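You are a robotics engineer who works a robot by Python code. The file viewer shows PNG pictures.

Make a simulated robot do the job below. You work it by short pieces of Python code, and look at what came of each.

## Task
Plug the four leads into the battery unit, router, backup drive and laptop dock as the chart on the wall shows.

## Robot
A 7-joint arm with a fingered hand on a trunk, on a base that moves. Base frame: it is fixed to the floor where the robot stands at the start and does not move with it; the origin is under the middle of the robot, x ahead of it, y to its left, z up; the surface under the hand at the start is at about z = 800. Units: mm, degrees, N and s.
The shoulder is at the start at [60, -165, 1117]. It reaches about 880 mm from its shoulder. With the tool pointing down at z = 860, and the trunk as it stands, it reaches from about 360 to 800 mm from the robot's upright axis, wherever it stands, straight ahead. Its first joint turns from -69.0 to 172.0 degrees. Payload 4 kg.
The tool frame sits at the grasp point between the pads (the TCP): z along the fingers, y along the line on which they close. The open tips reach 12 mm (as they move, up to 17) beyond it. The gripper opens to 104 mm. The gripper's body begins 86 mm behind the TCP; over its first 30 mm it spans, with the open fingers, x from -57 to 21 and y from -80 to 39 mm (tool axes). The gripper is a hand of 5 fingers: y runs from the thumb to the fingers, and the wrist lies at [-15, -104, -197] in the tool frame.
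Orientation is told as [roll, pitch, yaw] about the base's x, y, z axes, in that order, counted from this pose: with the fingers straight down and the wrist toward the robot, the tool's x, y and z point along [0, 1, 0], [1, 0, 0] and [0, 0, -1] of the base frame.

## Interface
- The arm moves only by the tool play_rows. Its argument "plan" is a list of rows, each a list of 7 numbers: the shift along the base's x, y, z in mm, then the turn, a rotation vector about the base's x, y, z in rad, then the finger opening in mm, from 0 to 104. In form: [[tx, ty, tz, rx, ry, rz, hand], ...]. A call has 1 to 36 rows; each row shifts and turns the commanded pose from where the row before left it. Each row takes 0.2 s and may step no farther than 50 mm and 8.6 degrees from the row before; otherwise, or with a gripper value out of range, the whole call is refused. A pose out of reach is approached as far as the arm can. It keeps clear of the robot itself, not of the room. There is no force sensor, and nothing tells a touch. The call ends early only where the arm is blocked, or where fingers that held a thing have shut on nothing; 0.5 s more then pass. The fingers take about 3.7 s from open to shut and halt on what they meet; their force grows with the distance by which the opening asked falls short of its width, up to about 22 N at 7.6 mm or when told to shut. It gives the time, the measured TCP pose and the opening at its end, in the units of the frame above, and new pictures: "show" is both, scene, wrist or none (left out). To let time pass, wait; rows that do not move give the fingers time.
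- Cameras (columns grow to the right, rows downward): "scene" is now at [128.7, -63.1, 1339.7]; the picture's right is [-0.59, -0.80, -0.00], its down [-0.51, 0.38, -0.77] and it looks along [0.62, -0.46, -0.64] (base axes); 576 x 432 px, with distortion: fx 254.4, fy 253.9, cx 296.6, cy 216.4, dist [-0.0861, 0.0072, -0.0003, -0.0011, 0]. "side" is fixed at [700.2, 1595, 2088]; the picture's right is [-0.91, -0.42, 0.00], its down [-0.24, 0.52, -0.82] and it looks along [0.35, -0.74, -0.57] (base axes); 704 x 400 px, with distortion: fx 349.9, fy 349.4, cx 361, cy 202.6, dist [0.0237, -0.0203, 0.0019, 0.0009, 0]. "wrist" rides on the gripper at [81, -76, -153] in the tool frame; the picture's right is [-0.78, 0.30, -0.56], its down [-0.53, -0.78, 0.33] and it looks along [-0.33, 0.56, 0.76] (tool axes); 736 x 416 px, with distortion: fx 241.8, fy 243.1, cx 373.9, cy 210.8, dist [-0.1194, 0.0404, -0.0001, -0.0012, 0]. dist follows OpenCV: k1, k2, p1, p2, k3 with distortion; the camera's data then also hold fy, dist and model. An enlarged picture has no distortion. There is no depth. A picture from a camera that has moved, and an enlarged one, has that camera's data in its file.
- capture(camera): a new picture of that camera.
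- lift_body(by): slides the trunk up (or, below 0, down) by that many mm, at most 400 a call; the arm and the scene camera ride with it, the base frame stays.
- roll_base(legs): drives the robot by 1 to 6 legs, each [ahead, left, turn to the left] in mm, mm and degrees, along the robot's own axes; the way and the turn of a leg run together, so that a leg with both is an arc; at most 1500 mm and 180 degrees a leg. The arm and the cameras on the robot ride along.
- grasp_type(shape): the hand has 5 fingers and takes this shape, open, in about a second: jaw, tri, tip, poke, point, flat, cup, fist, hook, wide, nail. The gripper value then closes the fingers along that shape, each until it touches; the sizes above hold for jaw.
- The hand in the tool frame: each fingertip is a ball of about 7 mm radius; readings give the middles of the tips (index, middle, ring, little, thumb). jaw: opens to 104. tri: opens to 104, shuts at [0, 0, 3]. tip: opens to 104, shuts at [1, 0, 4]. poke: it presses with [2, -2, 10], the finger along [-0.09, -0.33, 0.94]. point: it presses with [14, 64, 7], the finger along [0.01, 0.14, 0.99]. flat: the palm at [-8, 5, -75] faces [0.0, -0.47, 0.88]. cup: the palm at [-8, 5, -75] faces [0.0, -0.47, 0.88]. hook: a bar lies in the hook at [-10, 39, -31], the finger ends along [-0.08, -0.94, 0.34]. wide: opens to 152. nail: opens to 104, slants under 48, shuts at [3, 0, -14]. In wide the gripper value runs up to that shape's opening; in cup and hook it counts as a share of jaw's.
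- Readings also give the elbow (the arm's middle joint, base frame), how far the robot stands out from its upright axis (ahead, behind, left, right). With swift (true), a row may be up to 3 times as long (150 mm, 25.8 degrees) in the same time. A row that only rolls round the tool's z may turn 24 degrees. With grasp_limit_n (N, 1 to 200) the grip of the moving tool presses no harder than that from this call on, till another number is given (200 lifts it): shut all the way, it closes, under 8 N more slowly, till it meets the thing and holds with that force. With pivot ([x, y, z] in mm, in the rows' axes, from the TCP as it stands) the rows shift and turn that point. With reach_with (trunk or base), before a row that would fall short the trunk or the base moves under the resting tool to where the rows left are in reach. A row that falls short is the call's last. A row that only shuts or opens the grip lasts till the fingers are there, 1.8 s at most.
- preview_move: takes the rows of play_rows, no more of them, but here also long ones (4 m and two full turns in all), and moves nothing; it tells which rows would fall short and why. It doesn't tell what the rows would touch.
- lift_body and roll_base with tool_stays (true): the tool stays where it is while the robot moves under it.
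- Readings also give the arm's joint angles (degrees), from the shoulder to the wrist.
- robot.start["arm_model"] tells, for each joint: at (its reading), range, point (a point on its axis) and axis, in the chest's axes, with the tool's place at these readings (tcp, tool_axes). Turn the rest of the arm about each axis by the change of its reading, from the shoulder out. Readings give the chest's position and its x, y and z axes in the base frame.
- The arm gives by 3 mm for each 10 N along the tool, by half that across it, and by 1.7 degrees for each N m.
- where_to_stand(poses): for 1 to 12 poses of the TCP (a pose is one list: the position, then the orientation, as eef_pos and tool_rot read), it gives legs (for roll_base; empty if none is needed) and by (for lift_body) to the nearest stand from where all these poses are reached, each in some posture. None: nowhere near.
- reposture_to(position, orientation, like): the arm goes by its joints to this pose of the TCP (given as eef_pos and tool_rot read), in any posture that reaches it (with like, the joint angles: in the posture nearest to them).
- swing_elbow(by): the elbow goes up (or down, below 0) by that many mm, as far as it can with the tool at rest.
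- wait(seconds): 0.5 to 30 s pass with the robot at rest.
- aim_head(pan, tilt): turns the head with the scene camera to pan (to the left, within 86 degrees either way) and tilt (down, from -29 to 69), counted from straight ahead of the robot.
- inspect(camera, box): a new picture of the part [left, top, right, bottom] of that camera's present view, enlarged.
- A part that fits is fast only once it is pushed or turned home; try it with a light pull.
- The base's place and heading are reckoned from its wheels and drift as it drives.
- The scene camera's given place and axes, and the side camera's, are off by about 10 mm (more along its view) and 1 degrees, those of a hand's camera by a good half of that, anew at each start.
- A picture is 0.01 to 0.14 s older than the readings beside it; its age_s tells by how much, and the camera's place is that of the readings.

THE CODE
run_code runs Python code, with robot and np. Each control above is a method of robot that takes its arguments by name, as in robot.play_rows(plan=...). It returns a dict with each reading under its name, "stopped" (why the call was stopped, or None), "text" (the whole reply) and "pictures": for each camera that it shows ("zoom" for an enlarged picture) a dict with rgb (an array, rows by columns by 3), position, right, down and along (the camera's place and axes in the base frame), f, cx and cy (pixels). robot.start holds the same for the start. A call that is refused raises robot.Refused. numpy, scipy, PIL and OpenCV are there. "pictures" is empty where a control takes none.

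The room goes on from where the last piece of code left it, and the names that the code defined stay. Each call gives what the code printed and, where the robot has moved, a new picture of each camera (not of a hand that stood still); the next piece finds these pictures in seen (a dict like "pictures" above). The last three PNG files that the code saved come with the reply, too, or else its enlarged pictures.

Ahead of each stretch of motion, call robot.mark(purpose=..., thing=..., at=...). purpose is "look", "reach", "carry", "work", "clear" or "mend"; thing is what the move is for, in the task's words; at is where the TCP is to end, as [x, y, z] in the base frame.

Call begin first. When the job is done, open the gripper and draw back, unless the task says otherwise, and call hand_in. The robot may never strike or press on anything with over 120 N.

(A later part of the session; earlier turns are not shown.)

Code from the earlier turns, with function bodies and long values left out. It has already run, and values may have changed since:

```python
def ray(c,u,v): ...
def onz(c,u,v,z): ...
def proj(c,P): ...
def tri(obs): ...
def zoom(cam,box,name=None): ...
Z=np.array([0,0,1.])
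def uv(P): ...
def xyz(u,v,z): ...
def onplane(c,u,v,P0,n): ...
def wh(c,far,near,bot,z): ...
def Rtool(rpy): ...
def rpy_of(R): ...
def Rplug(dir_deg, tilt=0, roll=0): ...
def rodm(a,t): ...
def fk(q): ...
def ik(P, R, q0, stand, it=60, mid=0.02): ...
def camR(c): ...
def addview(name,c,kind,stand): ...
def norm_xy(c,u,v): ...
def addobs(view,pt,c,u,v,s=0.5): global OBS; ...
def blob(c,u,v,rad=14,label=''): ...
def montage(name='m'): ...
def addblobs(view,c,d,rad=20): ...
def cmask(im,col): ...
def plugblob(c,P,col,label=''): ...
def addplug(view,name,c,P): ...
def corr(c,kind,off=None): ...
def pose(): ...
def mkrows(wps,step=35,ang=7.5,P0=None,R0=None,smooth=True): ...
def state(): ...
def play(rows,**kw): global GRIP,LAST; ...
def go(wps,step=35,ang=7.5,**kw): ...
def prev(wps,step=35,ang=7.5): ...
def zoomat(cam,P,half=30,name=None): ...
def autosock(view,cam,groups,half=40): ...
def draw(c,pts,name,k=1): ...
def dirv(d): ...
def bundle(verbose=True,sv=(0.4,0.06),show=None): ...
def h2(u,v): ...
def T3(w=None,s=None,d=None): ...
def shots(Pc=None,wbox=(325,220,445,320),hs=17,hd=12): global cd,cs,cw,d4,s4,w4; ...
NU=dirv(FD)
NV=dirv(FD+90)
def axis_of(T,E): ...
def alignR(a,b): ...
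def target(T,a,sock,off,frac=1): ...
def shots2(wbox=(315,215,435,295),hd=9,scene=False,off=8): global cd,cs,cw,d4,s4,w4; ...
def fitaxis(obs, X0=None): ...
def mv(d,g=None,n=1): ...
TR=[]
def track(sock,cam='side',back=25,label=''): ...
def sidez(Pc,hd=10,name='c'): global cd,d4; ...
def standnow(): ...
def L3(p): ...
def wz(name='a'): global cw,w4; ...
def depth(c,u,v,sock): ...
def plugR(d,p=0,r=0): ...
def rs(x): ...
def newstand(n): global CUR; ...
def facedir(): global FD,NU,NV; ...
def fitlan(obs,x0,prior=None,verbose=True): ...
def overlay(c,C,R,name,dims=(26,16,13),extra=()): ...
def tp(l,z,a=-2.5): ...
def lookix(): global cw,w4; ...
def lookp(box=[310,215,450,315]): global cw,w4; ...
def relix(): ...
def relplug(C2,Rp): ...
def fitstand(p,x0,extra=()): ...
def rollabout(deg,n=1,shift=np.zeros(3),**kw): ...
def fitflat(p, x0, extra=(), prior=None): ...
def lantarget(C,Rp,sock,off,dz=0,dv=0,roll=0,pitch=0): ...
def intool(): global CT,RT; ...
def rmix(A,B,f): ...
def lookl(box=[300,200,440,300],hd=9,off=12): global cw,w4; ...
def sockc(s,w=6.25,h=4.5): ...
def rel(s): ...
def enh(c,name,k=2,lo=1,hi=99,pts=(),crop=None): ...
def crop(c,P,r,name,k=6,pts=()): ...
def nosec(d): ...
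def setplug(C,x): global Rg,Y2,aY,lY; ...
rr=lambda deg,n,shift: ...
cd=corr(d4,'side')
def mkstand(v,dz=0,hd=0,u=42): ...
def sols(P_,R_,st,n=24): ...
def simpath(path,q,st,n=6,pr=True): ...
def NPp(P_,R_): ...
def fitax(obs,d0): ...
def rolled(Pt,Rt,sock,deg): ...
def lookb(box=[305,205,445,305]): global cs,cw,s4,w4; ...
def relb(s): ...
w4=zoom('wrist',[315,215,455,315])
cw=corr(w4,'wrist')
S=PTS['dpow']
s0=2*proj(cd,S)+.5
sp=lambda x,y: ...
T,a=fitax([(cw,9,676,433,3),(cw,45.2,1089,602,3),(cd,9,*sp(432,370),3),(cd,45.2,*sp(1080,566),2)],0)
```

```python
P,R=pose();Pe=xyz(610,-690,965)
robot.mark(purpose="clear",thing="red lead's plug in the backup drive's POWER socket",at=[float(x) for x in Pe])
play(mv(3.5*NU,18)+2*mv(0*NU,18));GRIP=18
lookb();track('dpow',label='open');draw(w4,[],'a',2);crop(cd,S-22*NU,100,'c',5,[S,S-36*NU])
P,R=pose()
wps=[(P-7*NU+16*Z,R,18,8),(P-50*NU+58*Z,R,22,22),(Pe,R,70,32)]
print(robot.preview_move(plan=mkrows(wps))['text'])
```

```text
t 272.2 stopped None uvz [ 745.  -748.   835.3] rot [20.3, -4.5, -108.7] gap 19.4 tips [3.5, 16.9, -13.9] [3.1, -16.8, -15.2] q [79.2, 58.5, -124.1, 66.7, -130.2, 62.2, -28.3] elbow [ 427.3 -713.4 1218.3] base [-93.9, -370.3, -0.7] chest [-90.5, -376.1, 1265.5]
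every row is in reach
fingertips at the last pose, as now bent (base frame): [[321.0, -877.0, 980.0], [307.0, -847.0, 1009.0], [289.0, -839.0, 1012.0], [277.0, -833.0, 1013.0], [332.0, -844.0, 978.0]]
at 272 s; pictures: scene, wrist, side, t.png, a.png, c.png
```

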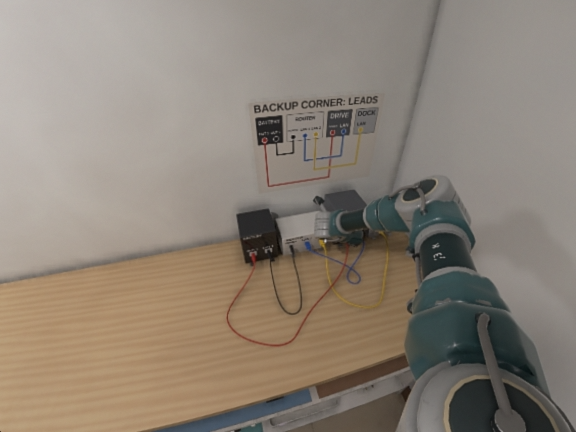

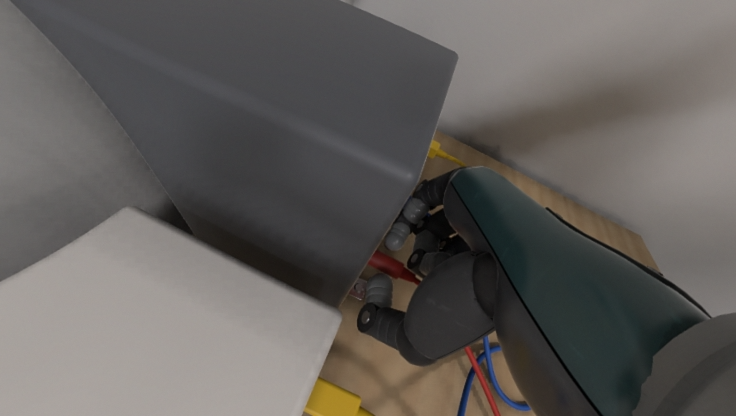

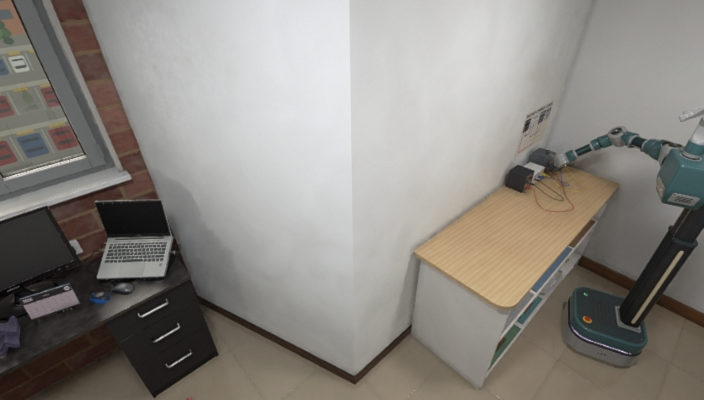

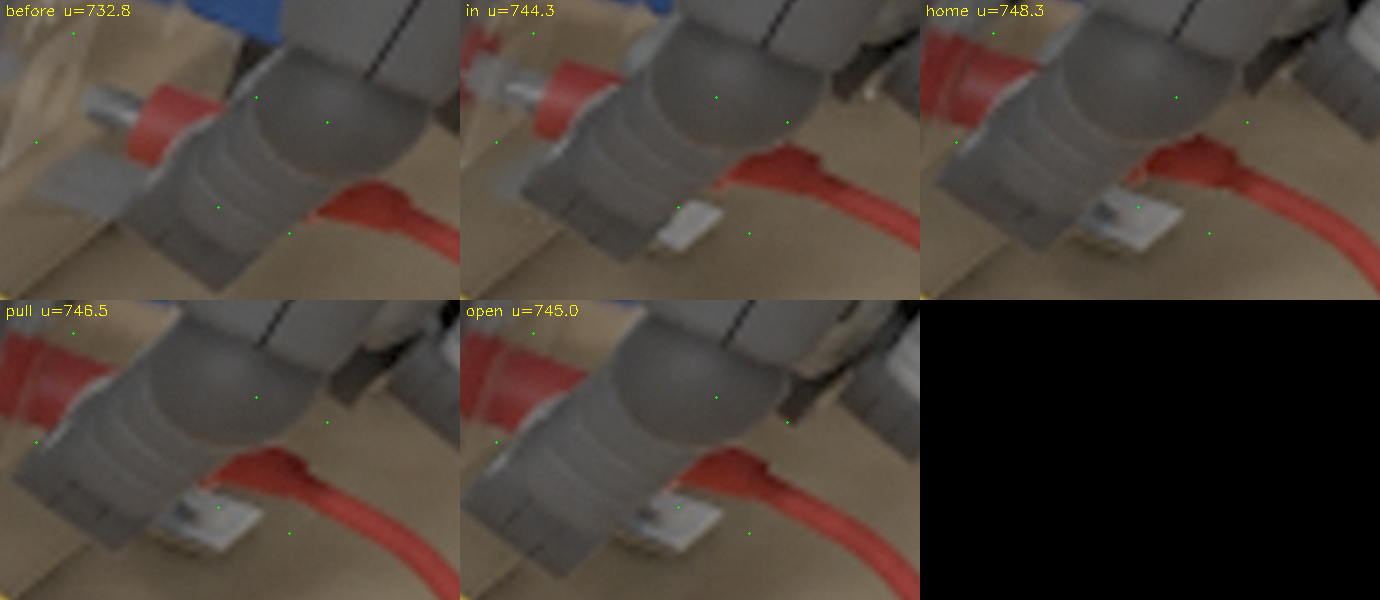

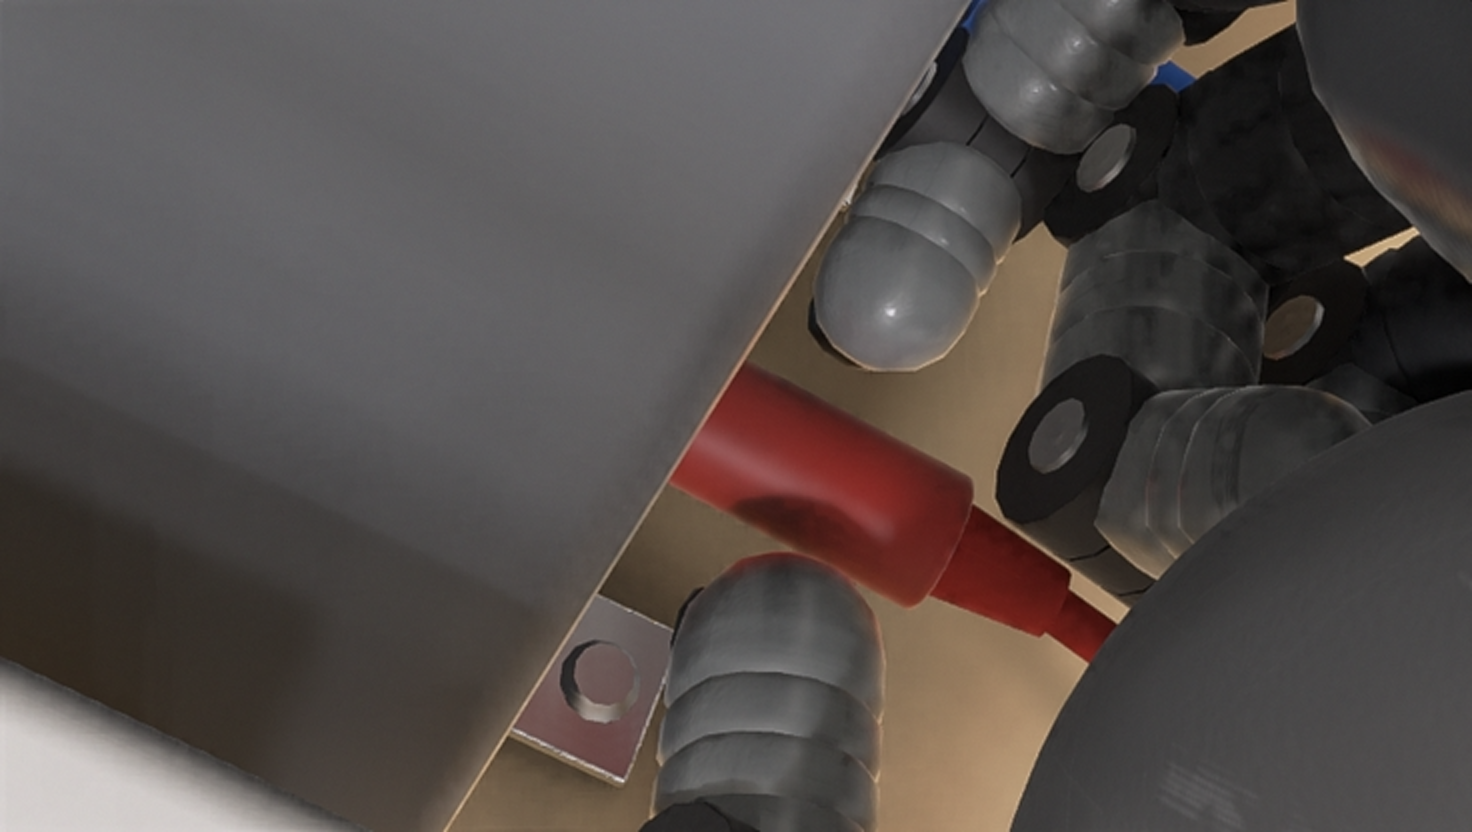

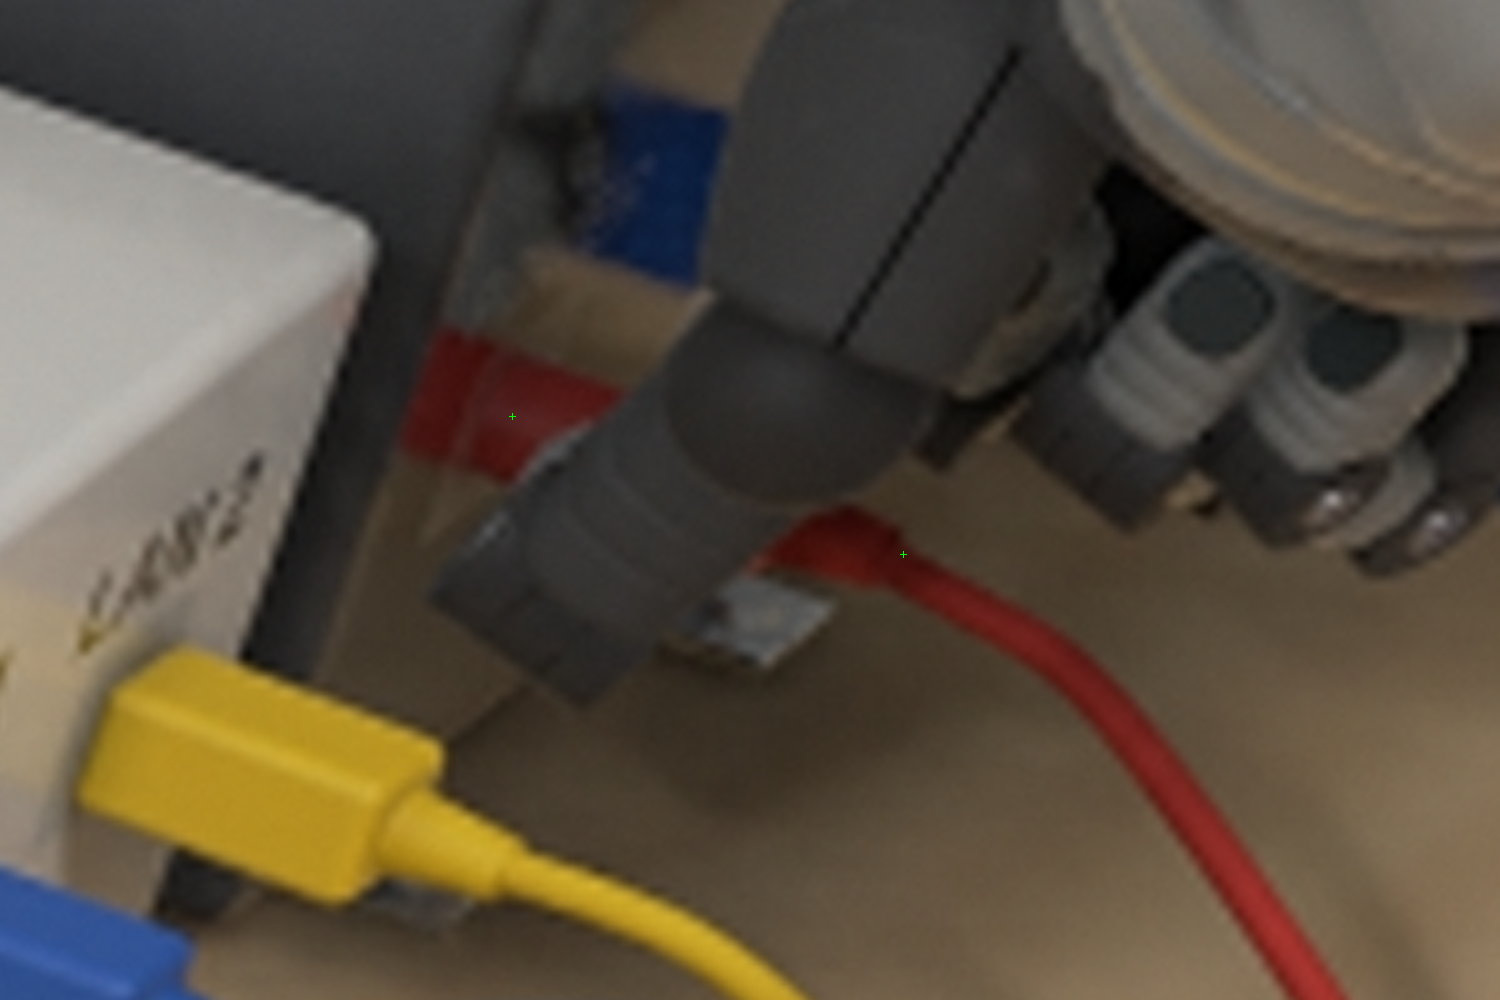

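```python
print(uv(np.array([427.3,-713.4,1218.3])),uv(np.array([480.3,-569.5,1169.9])))
Pe=xyz(620,-660,955)
robot.mark(purpose="clear",thing="red lead's plug in the backup drive's POWER socket",at=[float(x) for x in Pe])
wps=[(P-7*NU+16*Z+1.5*NV,R,18,8),(P-50*NU+58*Z+12*NV,R,22,22),(Pe,R,70,30)]
print(robot.preview_move(plan=mkrows(wps))['text'])
go(wps)
z1=zoomat('side',xyz(735,-690,850),17);draw(z1,[],'a',2)
```

```text
[ 651.9 -516.3 1218.3] [ 650.6 -363.  1169.9]
every row is in reach
fingertips at the last pose, as now bent (base frame): [[341.0, -852.0, 970.0], [326.0, -822.0, 999.0], [309.0, -814.0, 1002.0], [296.0, -809.0, 1004.0], [351.0, -820.0, 968.0]]
t 275.2 stopped None uvz [ 620.8 -660.9  953.7] rot [20.4, -4.5, -108.7] gap 69.9 tips [1.0, 42.0, 3.8] [0.1, -42.5, 1.3] q [95.2, 74.8, -121.6, 112.4, -135.8, 94.3, -19.2] elbow [ 369.5 -781.5 1265.6] base [-93.8, -370.4, -0.7] chest [-91.7, -376.5, 1266.9]
 err [ 0.8  -0.93 -1.3 ] [ 0.   -0.1   0.01]
at 275 s; pictures: scene, wrist, side, a.png
```

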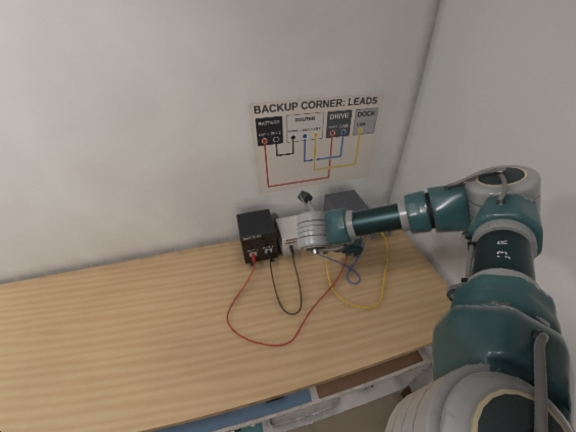

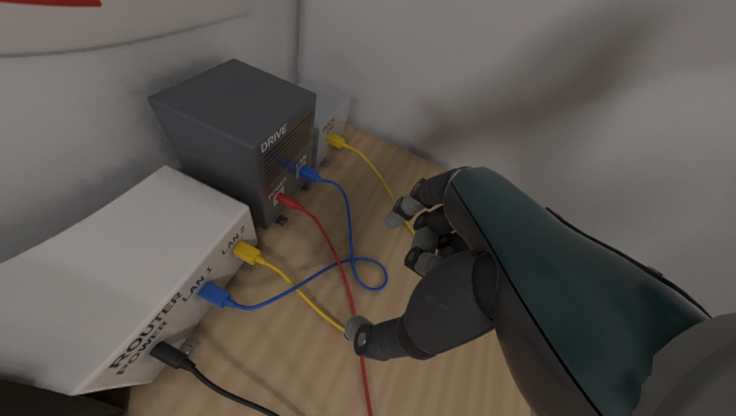

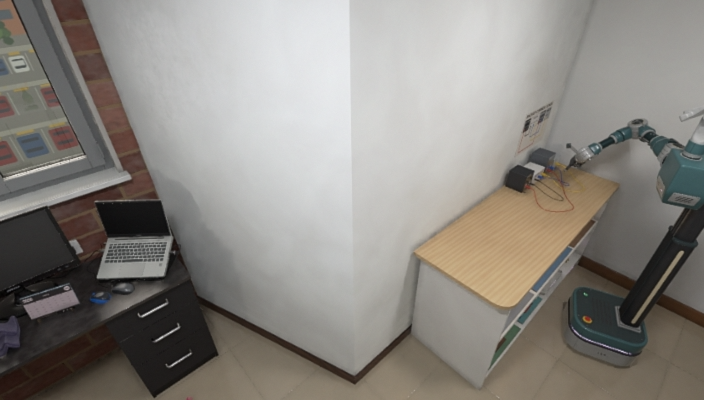

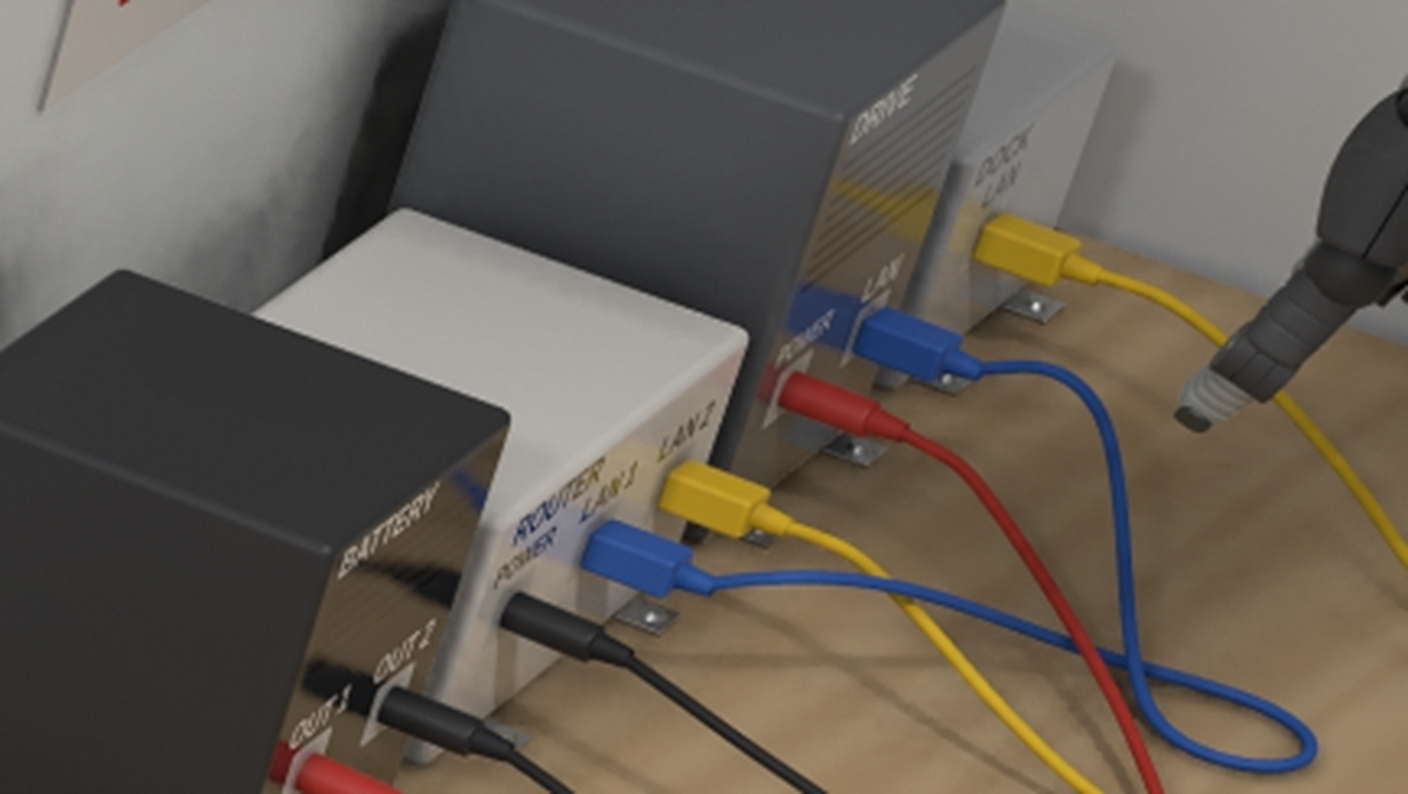

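```python
TR.clear()
for s in ['out1','out2','rpow','lan1','lan2','dpow','dlan','dock']:track(s,label=s)
z=zoom('scene',[240,85,395,200]);draw(z,[],'b',2)
z=zoom('wrist',[140,110,440,380]);draw(z,[],'a',2)
```

```text
at 275 s; pictures: t.png, b.png, a.png
```

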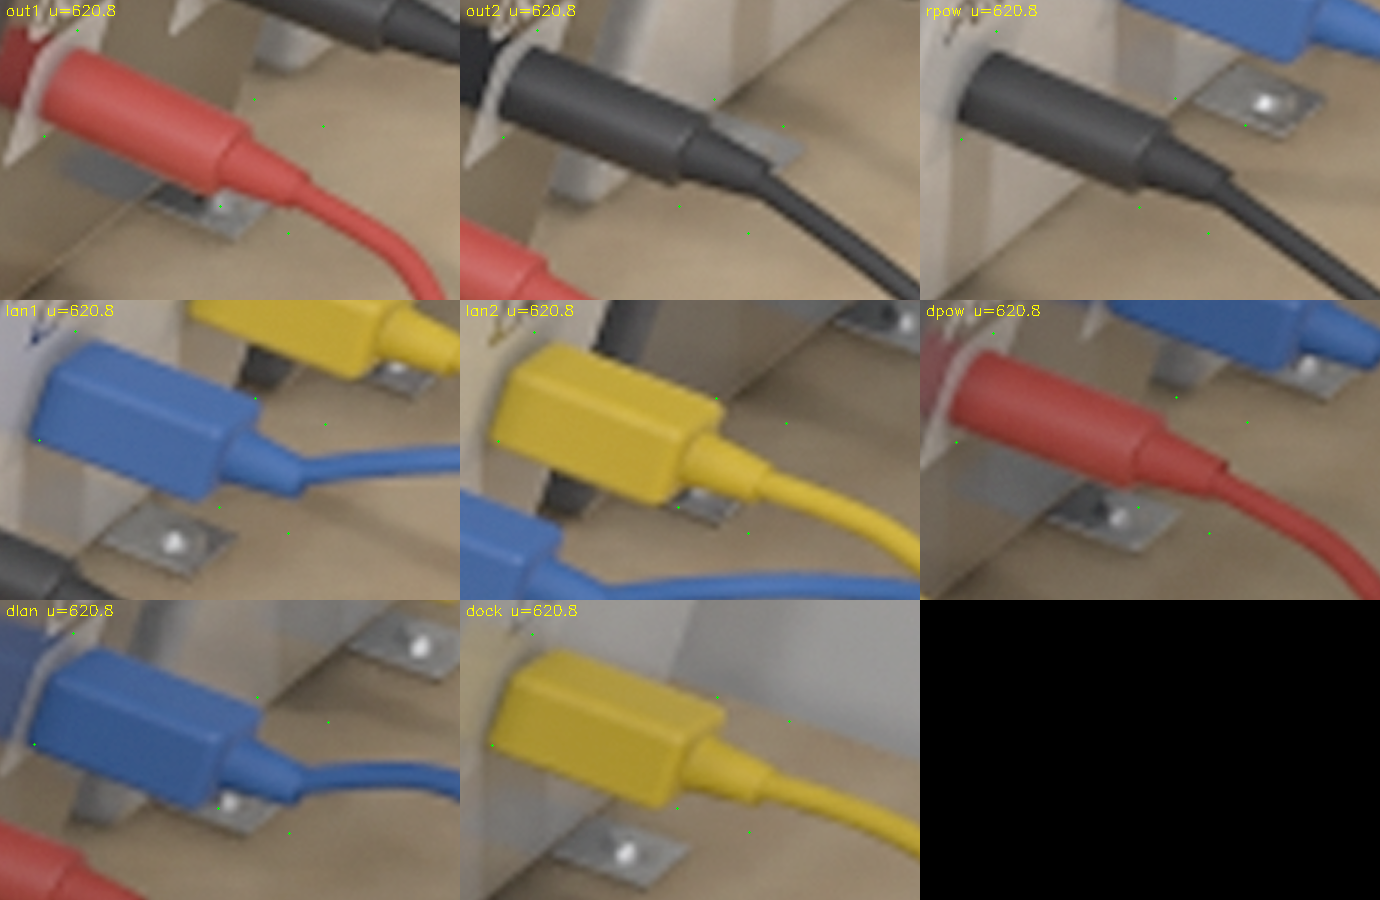

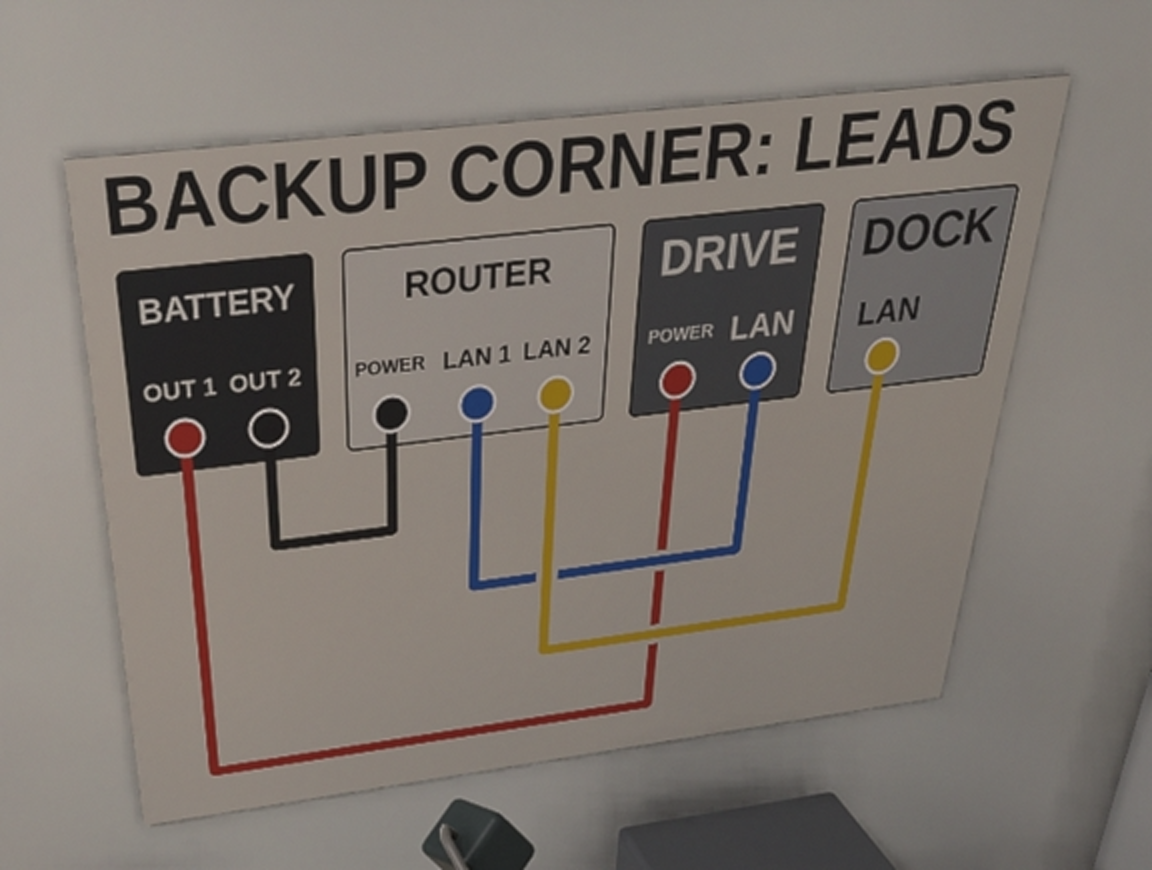

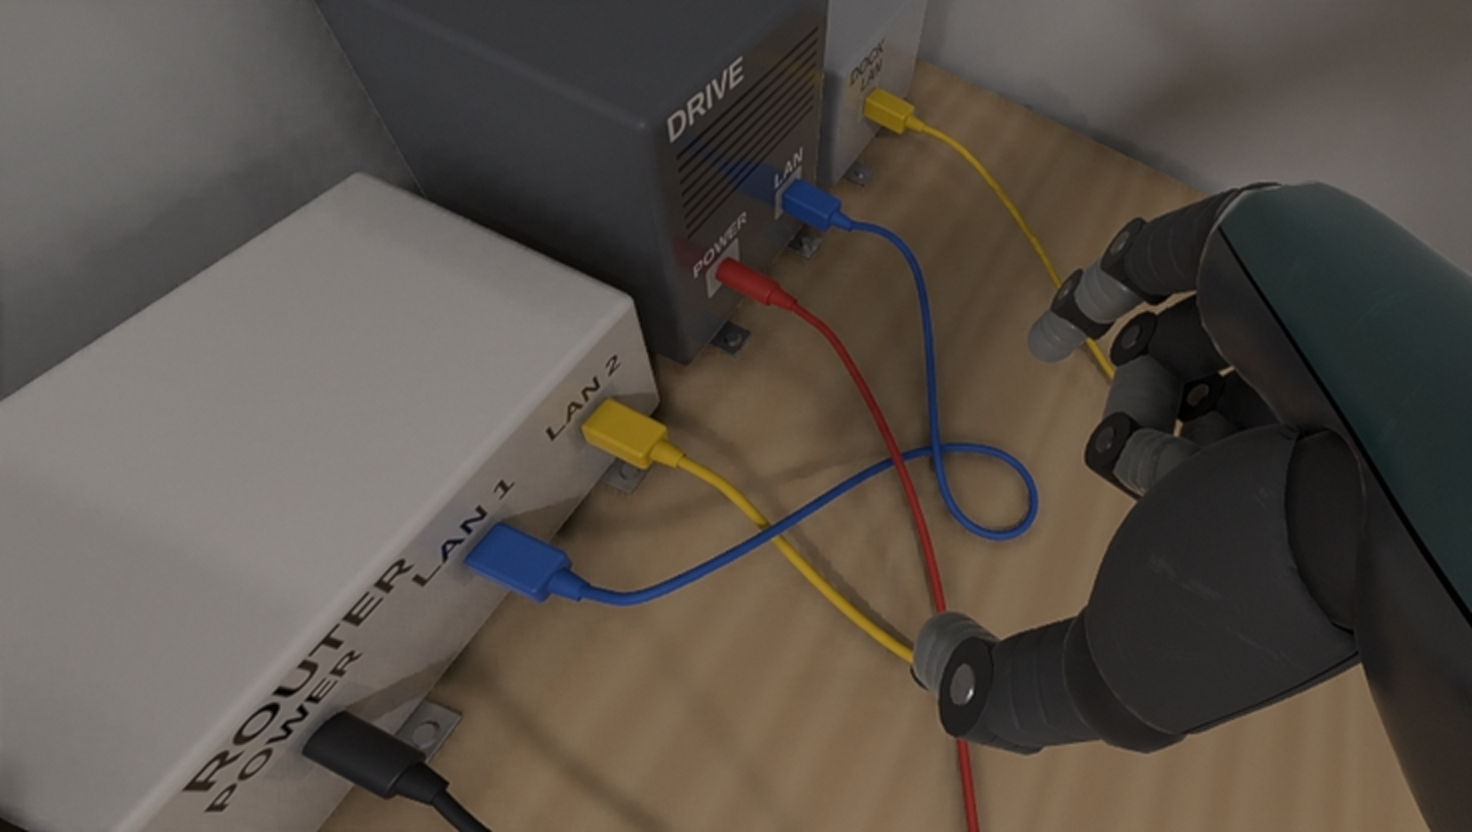

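Request:
hand_in()

```text
Handed in.
```

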